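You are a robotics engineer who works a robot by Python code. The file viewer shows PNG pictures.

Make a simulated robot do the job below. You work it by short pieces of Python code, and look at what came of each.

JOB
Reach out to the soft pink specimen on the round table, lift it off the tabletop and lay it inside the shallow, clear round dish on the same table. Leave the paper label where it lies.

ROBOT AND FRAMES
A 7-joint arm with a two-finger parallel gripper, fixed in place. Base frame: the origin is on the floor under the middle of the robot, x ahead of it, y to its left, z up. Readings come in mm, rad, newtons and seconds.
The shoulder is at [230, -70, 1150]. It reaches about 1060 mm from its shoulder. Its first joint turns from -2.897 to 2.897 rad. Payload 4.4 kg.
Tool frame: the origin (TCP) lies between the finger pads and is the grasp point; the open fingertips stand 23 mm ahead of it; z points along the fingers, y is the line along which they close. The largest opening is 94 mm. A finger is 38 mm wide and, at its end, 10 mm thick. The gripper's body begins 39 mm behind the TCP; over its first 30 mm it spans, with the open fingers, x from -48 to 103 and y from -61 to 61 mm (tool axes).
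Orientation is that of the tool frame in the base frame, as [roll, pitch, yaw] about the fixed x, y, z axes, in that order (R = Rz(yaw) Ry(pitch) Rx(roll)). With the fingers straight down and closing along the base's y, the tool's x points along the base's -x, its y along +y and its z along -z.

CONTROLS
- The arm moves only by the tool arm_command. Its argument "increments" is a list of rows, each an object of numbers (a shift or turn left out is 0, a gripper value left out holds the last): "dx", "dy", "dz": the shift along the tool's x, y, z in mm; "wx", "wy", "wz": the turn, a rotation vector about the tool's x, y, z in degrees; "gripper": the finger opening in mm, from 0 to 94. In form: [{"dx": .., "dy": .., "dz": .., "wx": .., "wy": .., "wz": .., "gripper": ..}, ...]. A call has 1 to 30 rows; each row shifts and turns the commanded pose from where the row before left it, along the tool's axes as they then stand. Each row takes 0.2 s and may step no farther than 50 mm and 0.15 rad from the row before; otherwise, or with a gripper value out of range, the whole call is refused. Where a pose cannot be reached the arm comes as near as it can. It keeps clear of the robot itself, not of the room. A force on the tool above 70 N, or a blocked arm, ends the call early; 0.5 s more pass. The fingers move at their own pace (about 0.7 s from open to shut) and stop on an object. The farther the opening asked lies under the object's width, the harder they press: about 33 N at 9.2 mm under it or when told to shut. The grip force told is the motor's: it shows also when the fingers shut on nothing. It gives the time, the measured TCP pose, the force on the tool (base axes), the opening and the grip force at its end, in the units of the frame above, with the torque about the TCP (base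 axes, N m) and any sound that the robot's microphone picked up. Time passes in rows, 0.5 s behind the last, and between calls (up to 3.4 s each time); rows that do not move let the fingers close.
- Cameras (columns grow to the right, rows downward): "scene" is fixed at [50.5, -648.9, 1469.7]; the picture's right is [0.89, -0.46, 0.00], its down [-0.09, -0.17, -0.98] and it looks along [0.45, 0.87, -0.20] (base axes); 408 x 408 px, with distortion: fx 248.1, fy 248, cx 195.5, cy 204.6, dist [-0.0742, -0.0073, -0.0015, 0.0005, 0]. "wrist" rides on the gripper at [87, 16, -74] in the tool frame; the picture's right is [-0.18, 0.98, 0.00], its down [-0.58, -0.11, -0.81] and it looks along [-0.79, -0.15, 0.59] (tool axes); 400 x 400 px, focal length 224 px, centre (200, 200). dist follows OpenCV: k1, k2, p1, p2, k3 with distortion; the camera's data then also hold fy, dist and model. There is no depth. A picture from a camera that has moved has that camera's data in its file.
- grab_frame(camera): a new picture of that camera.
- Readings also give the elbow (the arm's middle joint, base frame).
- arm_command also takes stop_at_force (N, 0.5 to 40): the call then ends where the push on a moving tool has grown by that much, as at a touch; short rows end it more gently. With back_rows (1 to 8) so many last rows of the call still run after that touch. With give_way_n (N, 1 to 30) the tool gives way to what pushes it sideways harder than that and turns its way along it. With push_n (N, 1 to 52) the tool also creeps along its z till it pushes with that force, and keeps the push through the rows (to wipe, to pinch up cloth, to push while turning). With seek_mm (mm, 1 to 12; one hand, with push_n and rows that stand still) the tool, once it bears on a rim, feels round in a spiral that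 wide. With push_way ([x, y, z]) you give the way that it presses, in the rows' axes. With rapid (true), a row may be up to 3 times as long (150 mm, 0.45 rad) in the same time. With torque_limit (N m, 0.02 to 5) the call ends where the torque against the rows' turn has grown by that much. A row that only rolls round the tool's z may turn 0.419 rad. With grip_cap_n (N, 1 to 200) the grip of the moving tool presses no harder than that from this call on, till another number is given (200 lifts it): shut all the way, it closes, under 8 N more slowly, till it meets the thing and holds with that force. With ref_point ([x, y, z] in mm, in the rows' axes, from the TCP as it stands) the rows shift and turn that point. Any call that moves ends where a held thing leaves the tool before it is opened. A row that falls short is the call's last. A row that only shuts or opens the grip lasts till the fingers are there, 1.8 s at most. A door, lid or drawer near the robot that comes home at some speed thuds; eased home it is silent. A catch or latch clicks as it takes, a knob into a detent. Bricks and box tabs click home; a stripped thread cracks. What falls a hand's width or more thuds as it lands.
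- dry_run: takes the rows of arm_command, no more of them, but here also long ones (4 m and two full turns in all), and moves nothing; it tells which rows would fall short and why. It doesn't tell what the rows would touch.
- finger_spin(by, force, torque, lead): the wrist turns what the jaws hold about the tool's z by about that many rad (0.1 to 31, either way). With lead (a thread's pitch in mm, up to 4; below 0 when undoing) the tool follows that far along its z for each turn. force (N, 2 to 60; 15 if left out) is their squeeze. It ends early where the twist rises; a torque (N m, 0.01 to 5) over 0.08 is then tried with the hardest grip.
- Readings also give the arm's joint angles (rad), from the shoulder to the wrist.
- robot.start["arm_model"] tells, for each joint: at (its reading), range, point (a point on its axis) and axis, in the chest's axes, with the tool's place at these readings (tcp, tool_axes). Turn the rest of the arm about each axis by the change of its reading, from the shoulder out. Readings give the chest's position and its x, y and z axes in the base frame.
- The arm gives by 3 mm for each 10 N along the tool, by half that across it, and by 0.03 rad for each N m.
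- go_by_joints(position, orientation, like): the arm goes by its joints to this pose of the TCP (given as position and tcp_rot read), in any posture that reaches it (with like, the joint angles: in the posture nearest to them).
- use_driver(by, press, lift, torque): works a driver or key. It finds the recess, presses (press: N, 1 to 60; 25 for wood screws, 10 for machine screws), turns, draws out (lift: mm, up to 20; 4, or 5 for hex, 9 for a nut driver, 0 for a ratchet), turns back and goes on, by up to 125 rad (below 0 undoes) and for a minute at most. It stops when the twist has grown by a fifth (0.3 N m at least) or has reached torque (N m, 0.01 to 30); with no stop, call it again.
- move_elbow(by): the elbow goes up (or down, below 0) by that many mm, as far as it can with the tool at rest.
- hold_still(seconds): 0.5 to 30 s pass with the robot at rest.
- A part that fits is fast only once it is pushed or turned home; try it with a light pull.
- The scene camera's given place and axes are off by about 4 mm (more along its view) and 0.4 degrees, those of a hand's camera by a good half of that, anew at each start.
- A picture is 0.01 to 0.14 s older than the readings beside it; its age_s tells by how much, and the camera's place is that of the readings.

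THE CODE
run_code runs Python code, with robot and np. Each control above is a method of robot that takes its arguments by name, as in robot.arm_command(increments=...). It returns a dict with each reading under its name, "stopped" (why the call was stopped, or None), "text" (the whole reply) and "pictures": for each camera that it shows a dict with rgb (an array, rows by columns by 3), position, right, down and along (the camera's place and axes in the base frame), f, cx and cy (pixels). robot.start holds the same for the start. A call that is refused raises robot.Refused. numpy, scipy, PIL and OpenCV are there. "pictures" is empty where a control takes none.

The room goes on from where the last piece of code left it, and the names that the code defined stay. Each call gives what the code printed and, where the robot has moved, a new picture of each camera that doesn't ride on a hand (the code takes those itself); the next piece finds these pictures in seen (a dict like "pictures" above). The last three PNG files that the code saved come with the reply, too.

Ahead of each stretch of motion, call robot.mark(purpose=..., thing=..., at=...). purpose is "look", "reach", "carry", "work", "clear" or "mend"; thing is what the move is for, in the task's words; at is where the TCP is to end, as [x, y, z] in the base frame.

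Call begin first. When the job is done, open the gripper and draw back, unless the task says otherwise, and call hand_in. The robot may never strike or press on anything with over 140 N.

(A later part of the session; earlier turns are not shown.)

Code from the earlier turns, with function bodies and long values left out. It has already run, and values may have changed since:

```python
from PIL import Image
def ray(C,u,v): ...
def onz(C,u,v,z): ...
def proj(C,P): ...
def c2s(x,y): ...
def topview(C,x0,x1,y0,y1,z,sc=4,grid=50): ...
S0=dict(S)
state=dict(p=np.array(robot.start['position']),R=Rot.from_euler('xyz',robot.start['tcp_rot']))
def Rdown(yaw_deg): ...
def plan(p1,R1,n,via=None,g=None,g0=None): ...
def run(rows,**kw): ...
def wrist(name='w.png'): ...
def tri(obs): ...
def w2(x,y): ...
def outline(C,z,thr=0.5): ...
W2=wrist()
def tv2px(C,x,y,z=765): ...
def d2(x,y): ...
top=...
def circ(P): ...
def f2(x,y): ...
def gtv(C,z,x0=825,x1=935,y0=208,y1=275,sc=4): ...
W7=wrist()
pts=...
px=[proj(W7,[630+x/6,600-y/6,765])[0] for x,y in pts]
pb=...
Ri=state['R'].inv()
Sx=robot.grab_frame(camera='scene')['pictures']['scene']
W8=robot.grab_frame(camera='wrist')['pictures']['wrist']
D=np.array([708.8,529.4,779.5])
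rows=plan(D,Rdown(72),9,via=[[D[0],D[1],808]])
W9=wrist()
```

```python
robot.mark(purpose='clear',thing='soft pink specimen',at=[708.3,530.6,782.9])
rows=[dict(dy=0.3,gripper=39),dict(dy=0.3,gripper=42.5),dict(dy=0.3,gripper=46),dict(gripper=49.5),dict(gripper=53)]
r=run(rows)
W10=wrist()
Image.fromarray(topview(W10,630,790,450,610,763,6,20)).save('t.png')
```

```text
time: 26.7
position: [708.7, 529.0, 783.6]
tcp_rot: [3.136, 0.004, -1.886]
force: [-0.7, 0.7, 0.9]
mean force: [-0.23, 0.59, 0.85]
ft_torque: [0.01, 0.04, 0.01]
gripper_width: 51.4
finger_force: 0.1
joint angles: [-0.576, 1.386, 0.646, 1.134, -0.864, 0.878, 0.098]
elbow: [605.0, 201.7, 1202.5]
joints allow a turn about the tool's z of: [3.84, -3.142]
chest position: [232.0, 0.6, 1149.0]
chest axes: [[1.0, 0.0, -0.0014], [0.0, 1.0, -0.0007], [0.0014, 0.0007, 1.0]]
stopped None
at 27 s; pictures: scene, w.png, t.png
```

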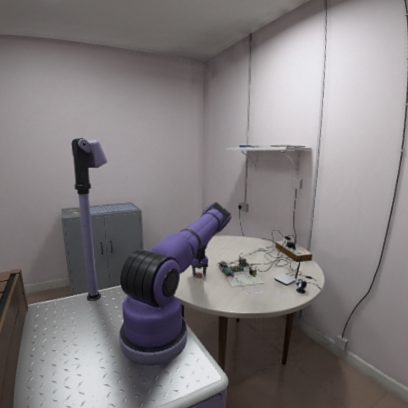

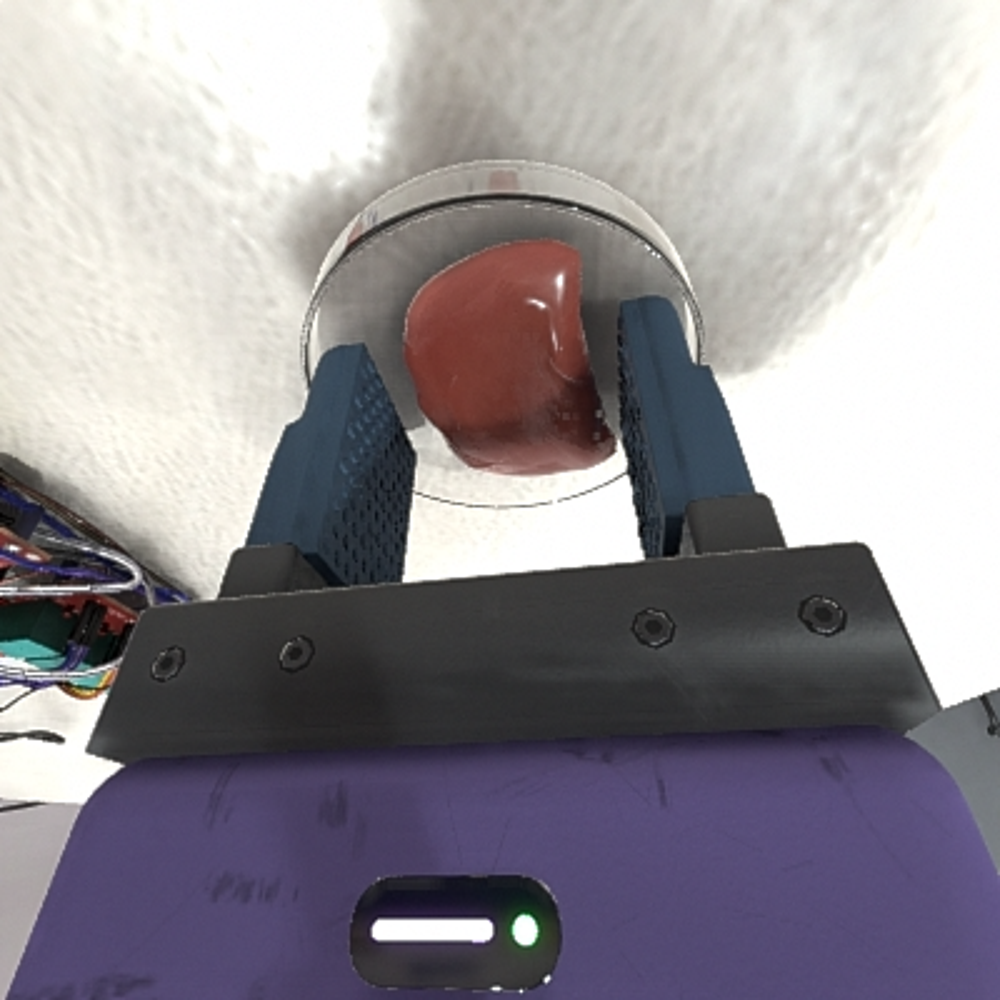

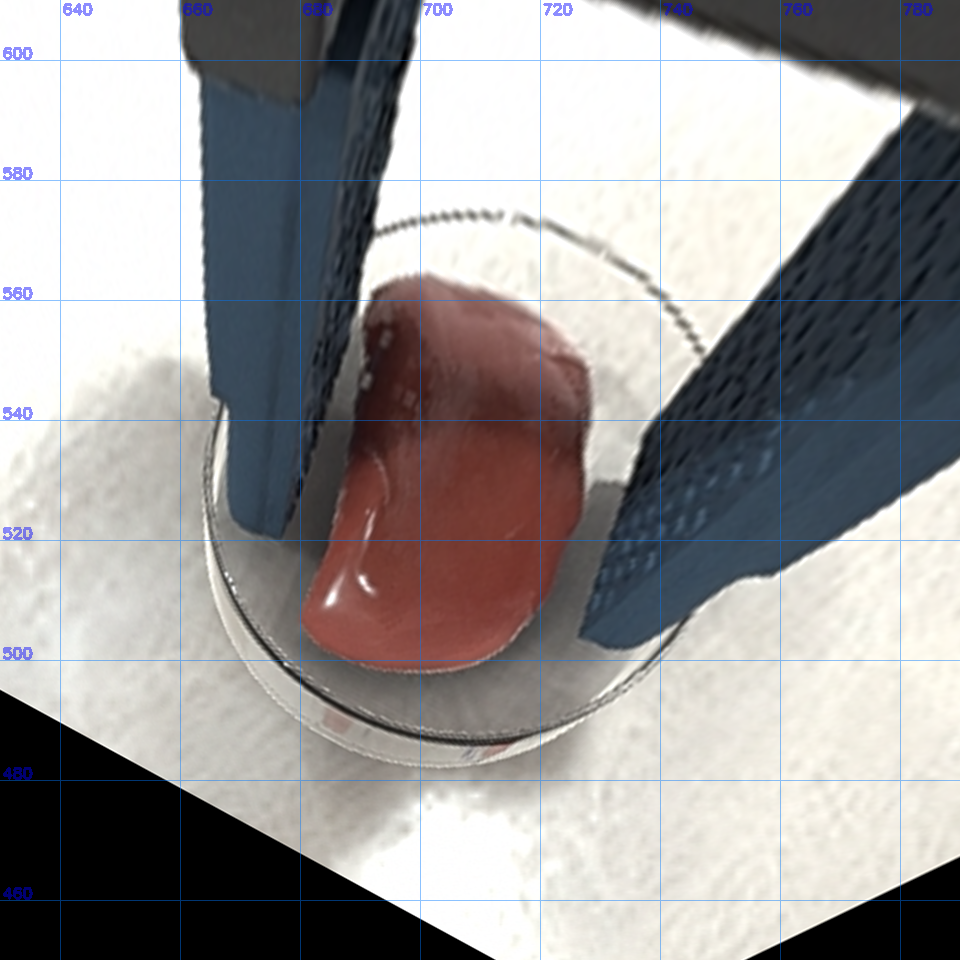

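```python
E=[700,505,920]
robot.mark(purpose='clear',thing='soft pink specimen',at=E)
rows=plan(E,Rdown(72),10,via=[[state['p'][0],state['p'][1],860]])
for row in rows[3:]: row['gripper']=94.
r=run(rows)
W11=wrist()
Image.fromarray(topview(W11,630,790,450,610,763,6,20)).save('t.png')
Sx=robot.grab_frame(camera='scene')['pictures']['scene']
Image.fromarray(np.vstack([S0['rgb'][235:320,170:330],Sx['rgb'][235:320,170:330]])).resize((1120,1190),Image.BICUBIC).save('s.png')
```

```text
time: 28.9
position: [699.9, 506.4, 920.0]
tcp_rot: [-3.139, -0.005, -1.884]
force: [-0.4, 0.5, -1.3]
ft_torque: [-0.05, -0.04, 0.02]
gripper_width: 55.0
finger_force: 0.2
joint angles: [-0.501, 1.145, 0.703, 1.332, -0.808, 0.962, 0.12]
elbow: [604.0, 164.6, 1312.0]
joints allow a turn about the tool's z of: [4.014, -3.316]
chest position: [232.0, 0.6, 1149.0]
chest axes: [[1.0, 0.0, -0.0015], [0.0, 1.0, -0.0007], [0.0015, 0.0007, 1.0]]
stopped None
at 31 s; pictures: scene, w.png, t.png, s.png
```

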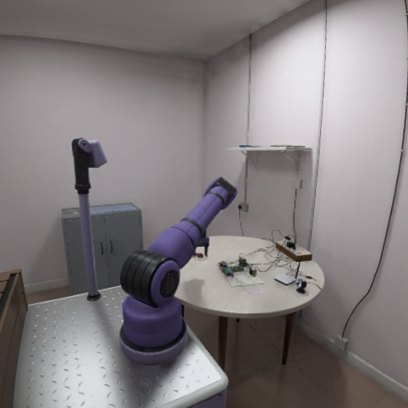

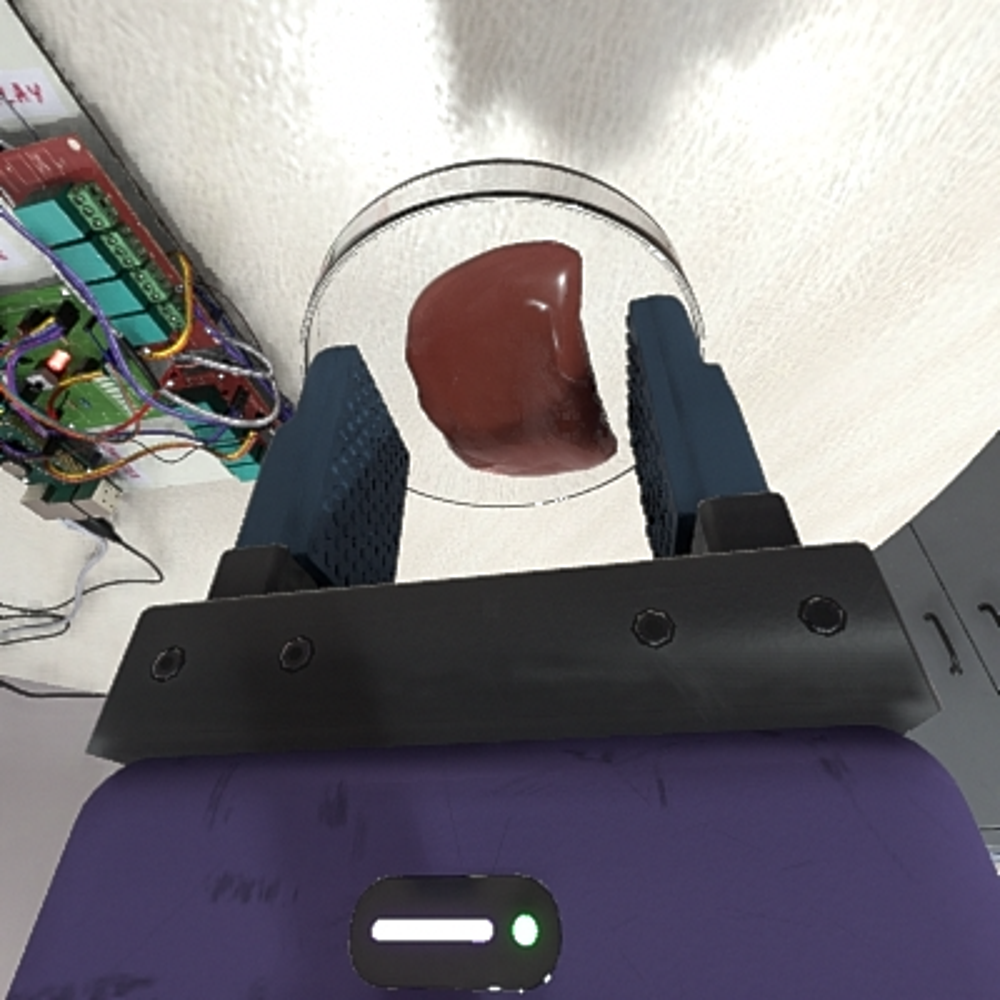

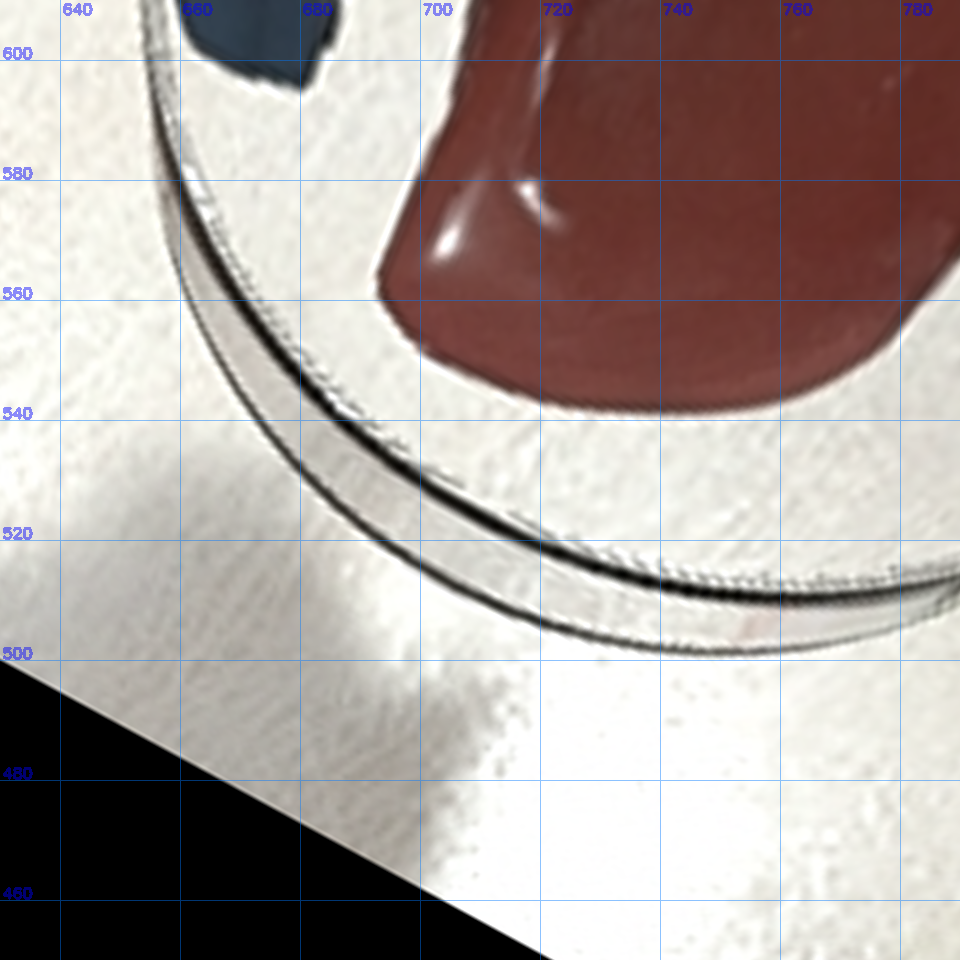

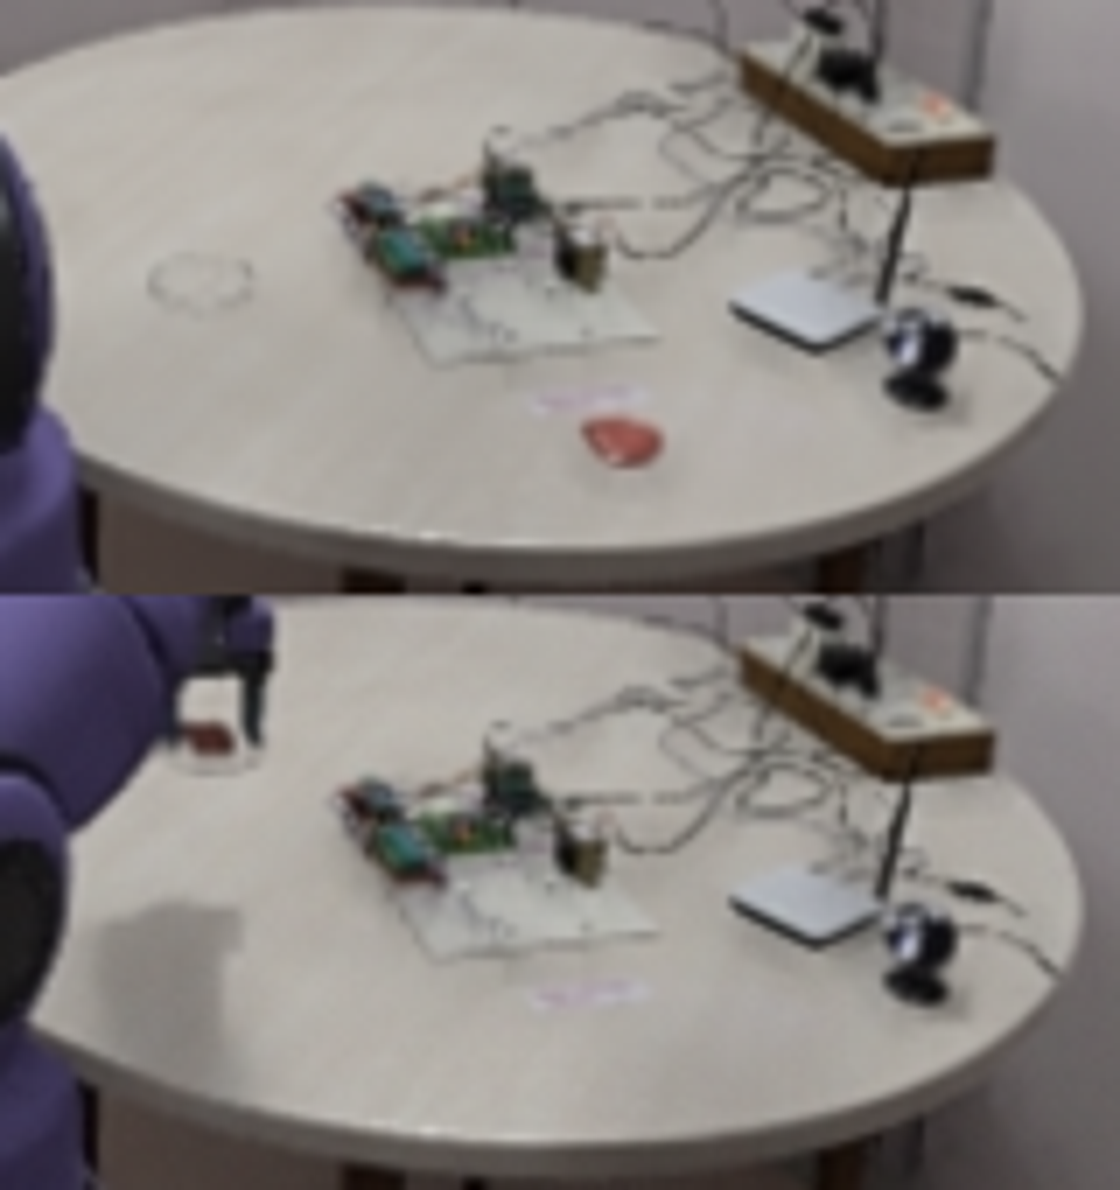

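```python
Wc=robot.grab_frame(camera='wrist')['pictures']['wrist']
def redmask(C):
    im=C['rgb'].astype(float); m=((im[...,0]-im[...,1])/(im[...,0]+10)>0.25); m[:,:140]=0; return m
a,b=redmask(Wc),redmask(W11); iou=(a&b).sum()/(a|b).sum(); print('iou',iou)
if iou>0.85:
    robot.mark(purpose='mend',thing='shallow, clear round dish',at=[708.7,529.0,783.6])
    rows=plan([708.7,529.0,790],Rdown(72),12,via=[[708.7,529.0,850]])
    r=run(rows)
W12=wrist()
```

```text
iou 0.9942466738583243
time: 36.8
position: [709.1, 529.2, 789.4]
tcp_rot: [3.141, -0.002, -1.885]
force: [-0.1, -0.9, -1.8]
ft_torque: [0.01, -0.02, -0.02]
gripper_width: 55.7
finger_force: 0.1
joint angles: [-0.579, 1.374, 0.642, 1.14, -0.862, 0.887, 0.101]
elbow: [604.6, 205.2, 1207.0]
joints allow a turn about the tool's z of: [3.84, -3.142]
chest position: [232.0, 0.7, 1149.0]
chest axes: [[1.0, 0.0, -0.0015], [0.0, 1.0, -0.0007], [0.0015, 0.0007, 1.0]]
stopped None
at 38 s; pictures: scene, w.png
```

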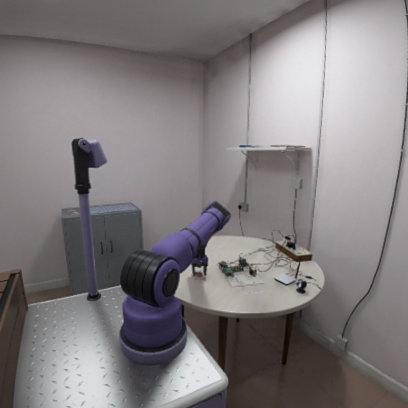

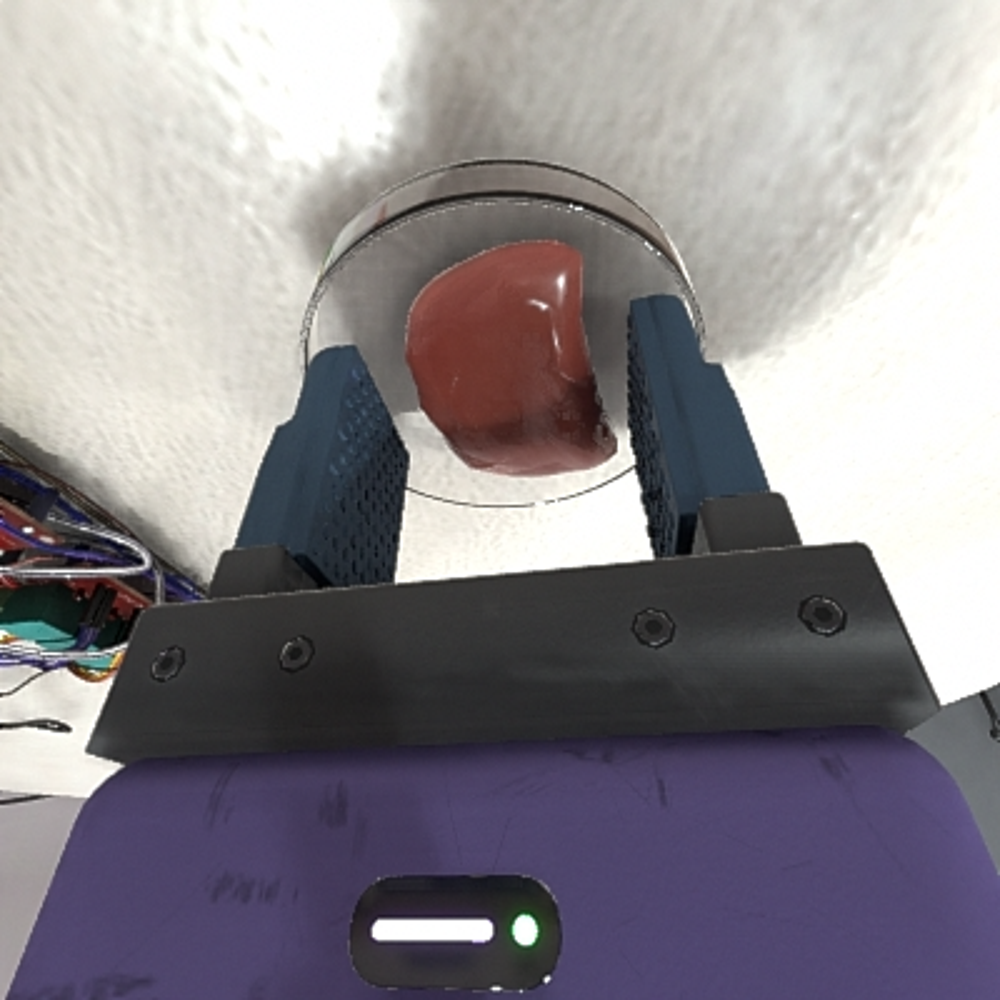

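```python
rows=plan([708.8,529.1,783.0],Rdown(72),6)
r=run(rows,stop_at_force=4)
if state['p'][2]<786:
    r=run([dict(gripper=47)])
W13=wrist()
Image.fromarray(topview(W13,630,790,450,610,763,6,20)).save('t.png')
```

```text
time: 41.0
position: [708.7, 528.5, 782.7]
tcp_rot: [3.141, 0.0, -1.885]
force: [0.3, -0.6, -1.3]
ft_torque: [-0.03, -0.04, -0.01]
gripper_width: 55.7
finger_force: 0.1
joint angles: [-0.581, 1.382, 0.639, 1.134, -0.862, 0.881, 0.101]
elbow: [602.9, 204.6, 1201.4]
joints allow a turn about the tool's z of: [3.84, -3.142]
chest position: [232.0, 0.7, 1149.0]
chest axes: [[1.0, 0.0, -0.0015], [0.0, 1.0, -0.0007], [0.0015, 0.0007, 1.0]]
stopped None
time: 42.3
position: [709.3, 529.3, 782.4]
tcp_rot: [3.139, -0.004, -1.885]
force: [0.7, -0.1, 0.8]
mean force: [-0.12, 0.0, 0.13]
ft_torque: [0.02, 0.02, -0.01]
gripper_width: 48.4
finger_force: 0.1
joint angles: [-0.583, 1.384, 0.639, 1.129, -0.86, 0.885, 0.098]
elbow: [604.7, 203.9, 1200.2]
joints allow a turn about the tool's z of: [3.84, -3.142]
chest position: [232.0, 0.7, 1149.0]
chest axes: [[1.0, 0.0, -0.0015], [0.0, 1.0, -0.0007], [0.0015, 0.0007, 1.0]]
stopped None
at 42 s; pictures: scene, w.png, t.png
```

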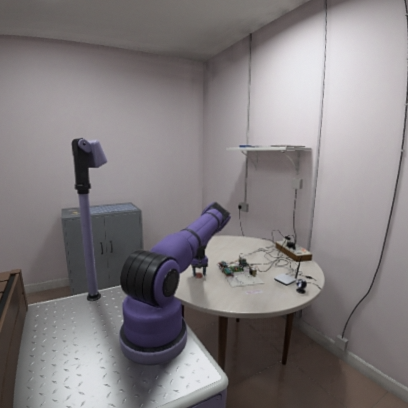

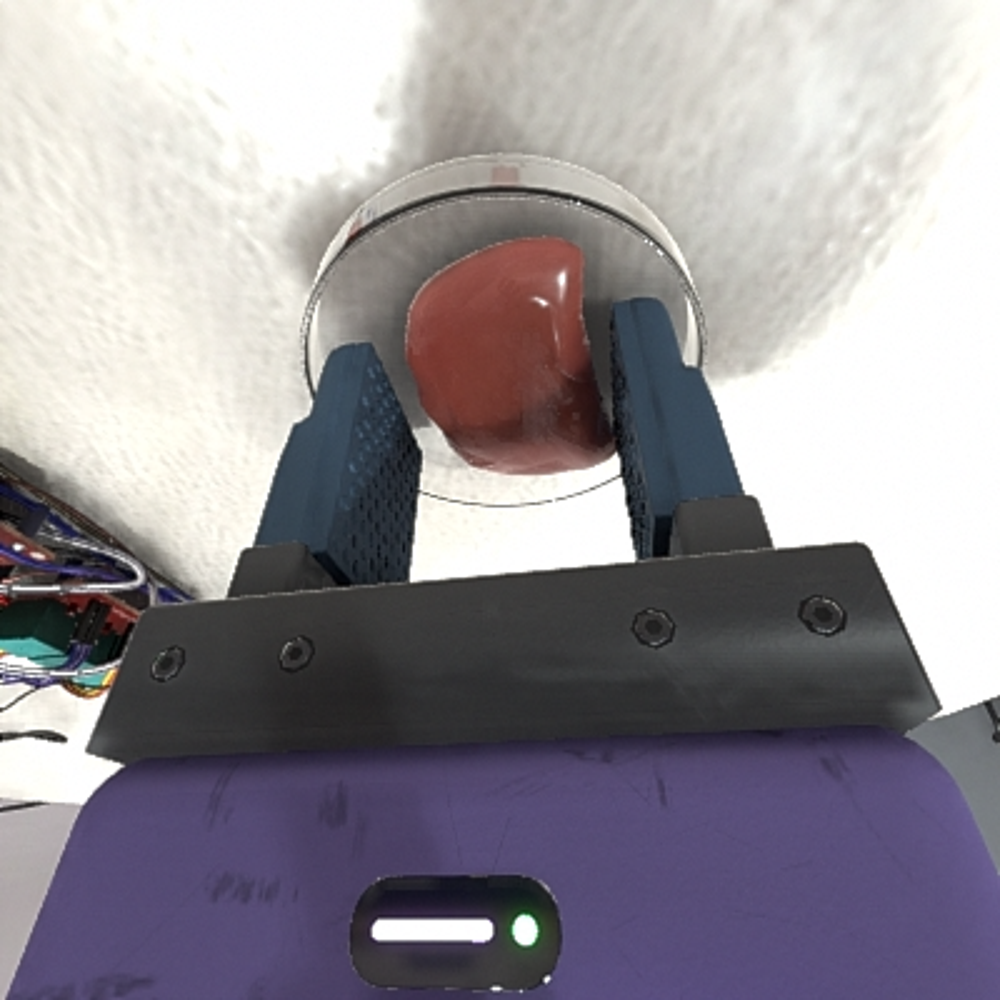

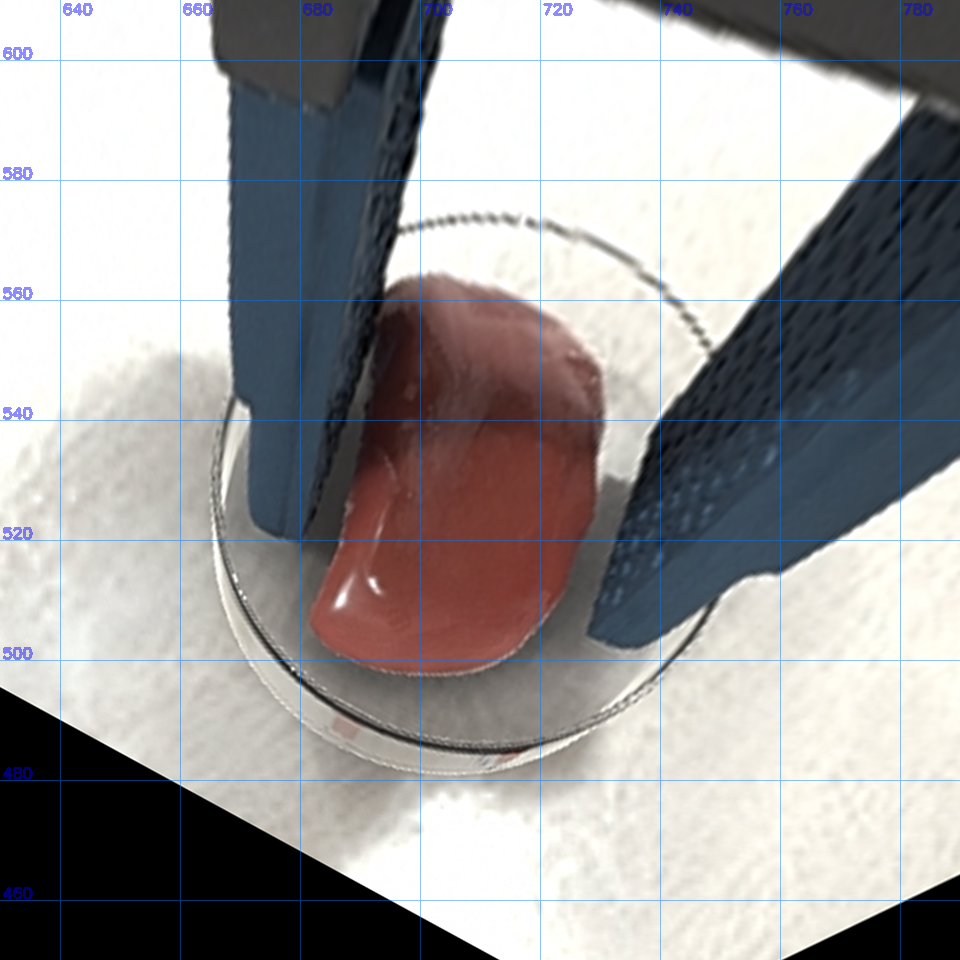

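```python
robot.mark(purpose='clear',thing='shallow, clear round dish',at=[709.0,529.3,820])
rows=plan([709.0,529.3,820],Rdown(72),7)
r=run(rows)
W14=wrist()
Image.fromarray(topview(W14,630,790,450,610,763,6,20)).save('t.png')
```

```text
time: 44.1
position: [706.9, 528.3, 820.2]
tcp_rot: [-3.141, 0.005, -1.885]
force: [-0.5, -0.3, 0.3]
ft_torque: [-0.02, 0.01, -0.03]
gripper_width: 48.4
finger_force: 0.1
joint angles: [-0.571, 1.319, 0.648, 1.18, -0.841, 0.897, 0.105]
elbow: [599.8, 197.8, 1232.6]
joints allow a turn about the tool's z of: [3.84, -3.142]
chest position: [232.0, 0.6, 1149.0]
chest axes: [[1.0, 0.0, -0.0015], [0.0, 1.0, -0.0007], [0.0015, 0.0007, 1.0]]
stopped None
at 44 s; pictures: scene, w.png, t.png
```

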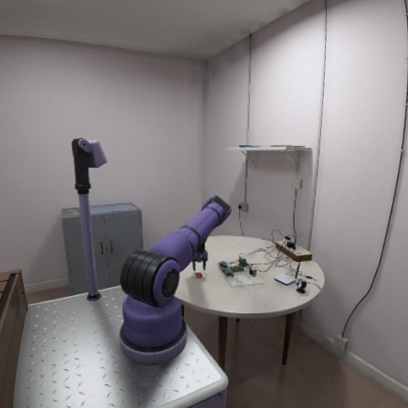

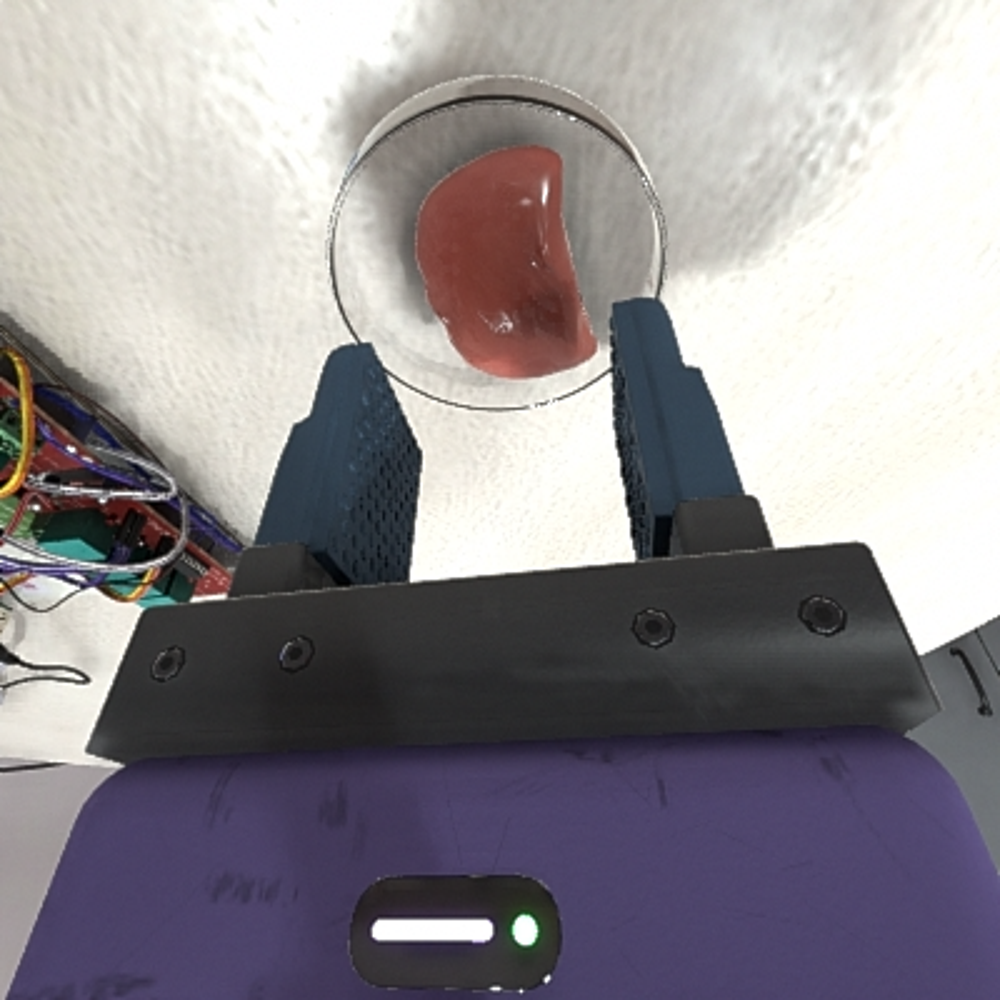

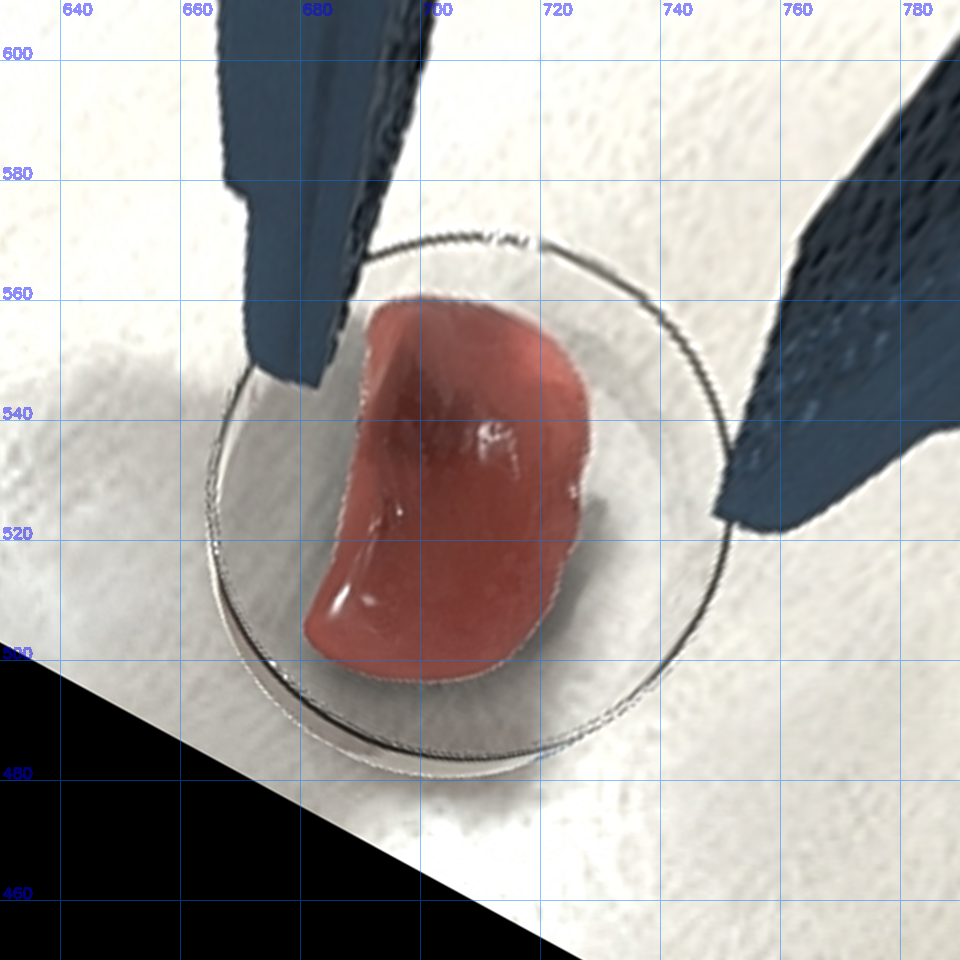

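```python
E=[700,500,930]
robot.mark(purpose='clear',thing='soft pink specimen',at=E)
r=run(plan(E,Rdown(72),9,g=94))
W15=wrist()
Image.fromarray(topview(W15,630,790,450,610,763,6,20)).save('t.png')
Sx=robot.grab_frame(camera='scene')['pictures']['scene']
Image.fromarray(np.vstack([S0['rgb'][235:320,170:330],Sx['rgb'][235:320,170:330]])).resize((1120,1190),Image.BICUBIC).save('s.png')
```

```text
time: 47.0
position: [702.0, 500.2, 931.8]
tcp_rot: [3.14, 0.004, -1.885]
force: [-0.1, -0.2, -0.1]
ft_torque: [-0.02, 0.01, 0.01]
gripper_width: 94.0
finger_force: 0.0
joint angles: [-0.489, 1.119, 0.703, 1.354, -0.792, 0.951, 0.115]
elbow: [601.4, 156.4, 1324.2]
joints allow a turn about the tool's z of: [4.014, -3.316]
chest position: [232.0, 0.5, 1149.0]
chest axes: [[1.0, 0.0, -0.0015], [0.0, 1.0, -0.0006], [0.0015, 0.0006, 1.0]]
stopped None
at 47 s; pictures: scene, w.png, t.png, s.png
```

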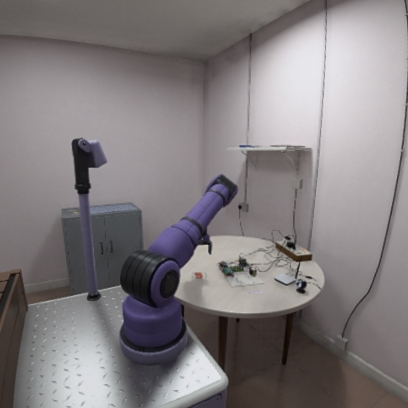

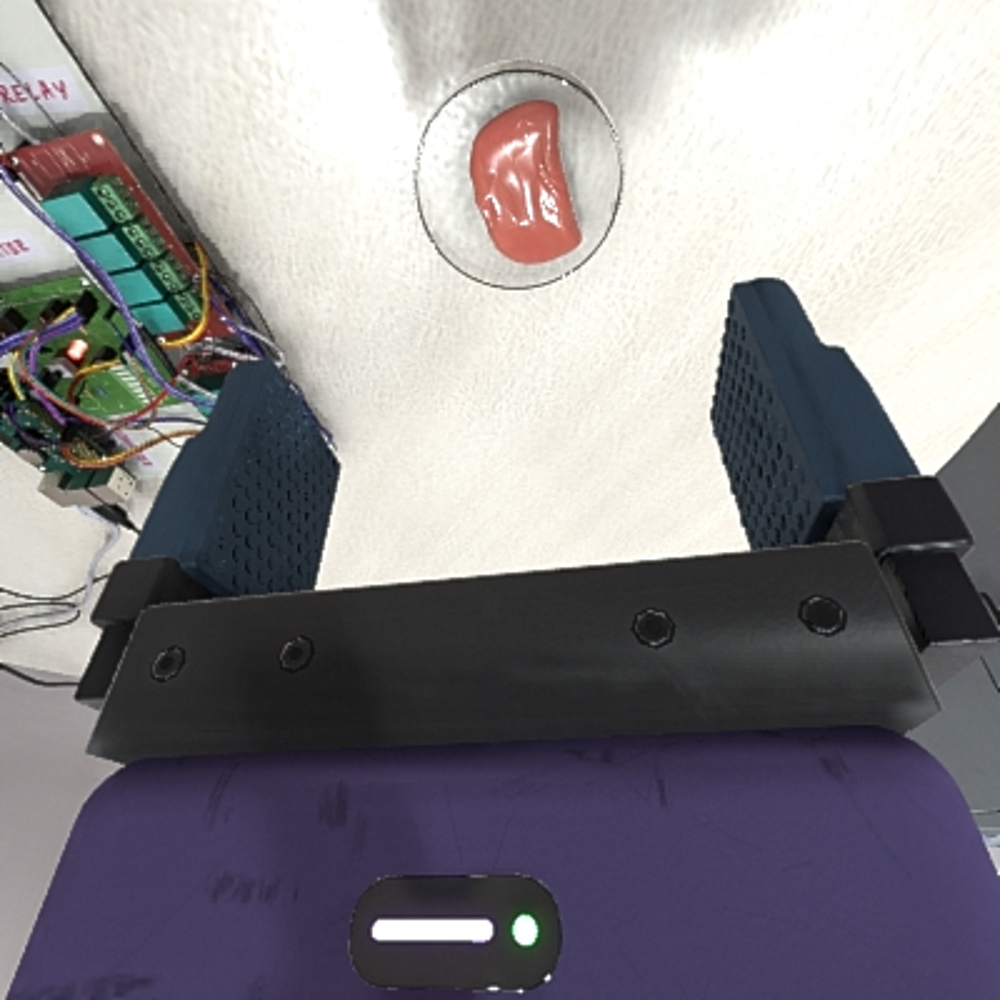

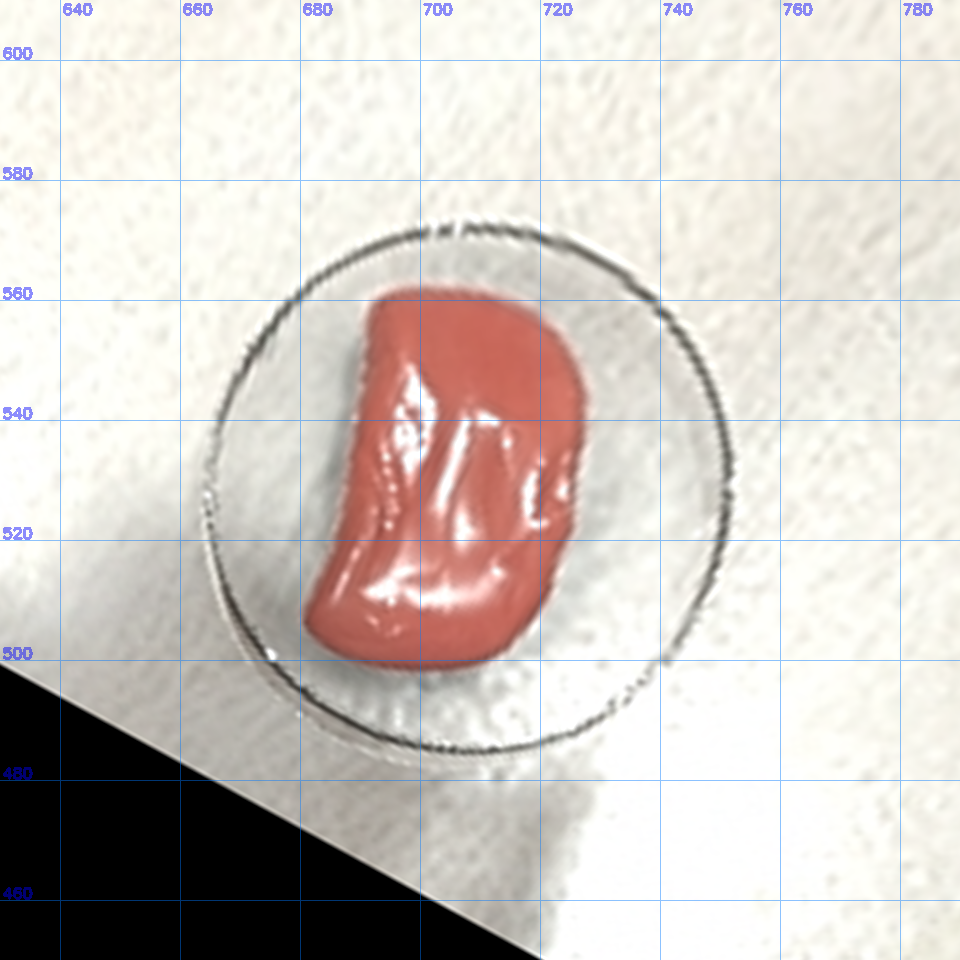

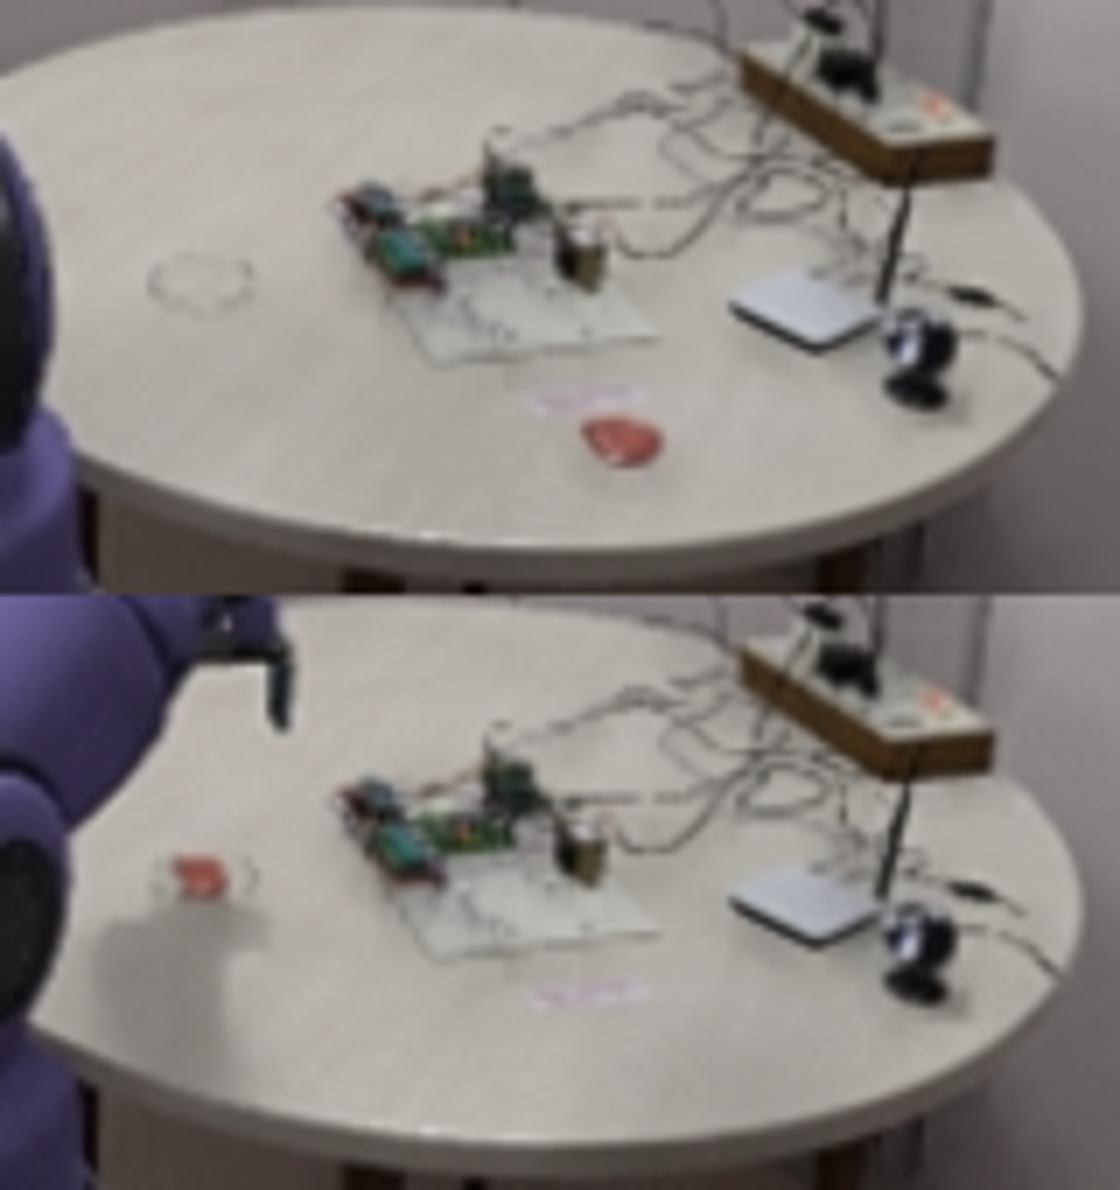

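Request:
hand_in()

```text
Handed in.
```

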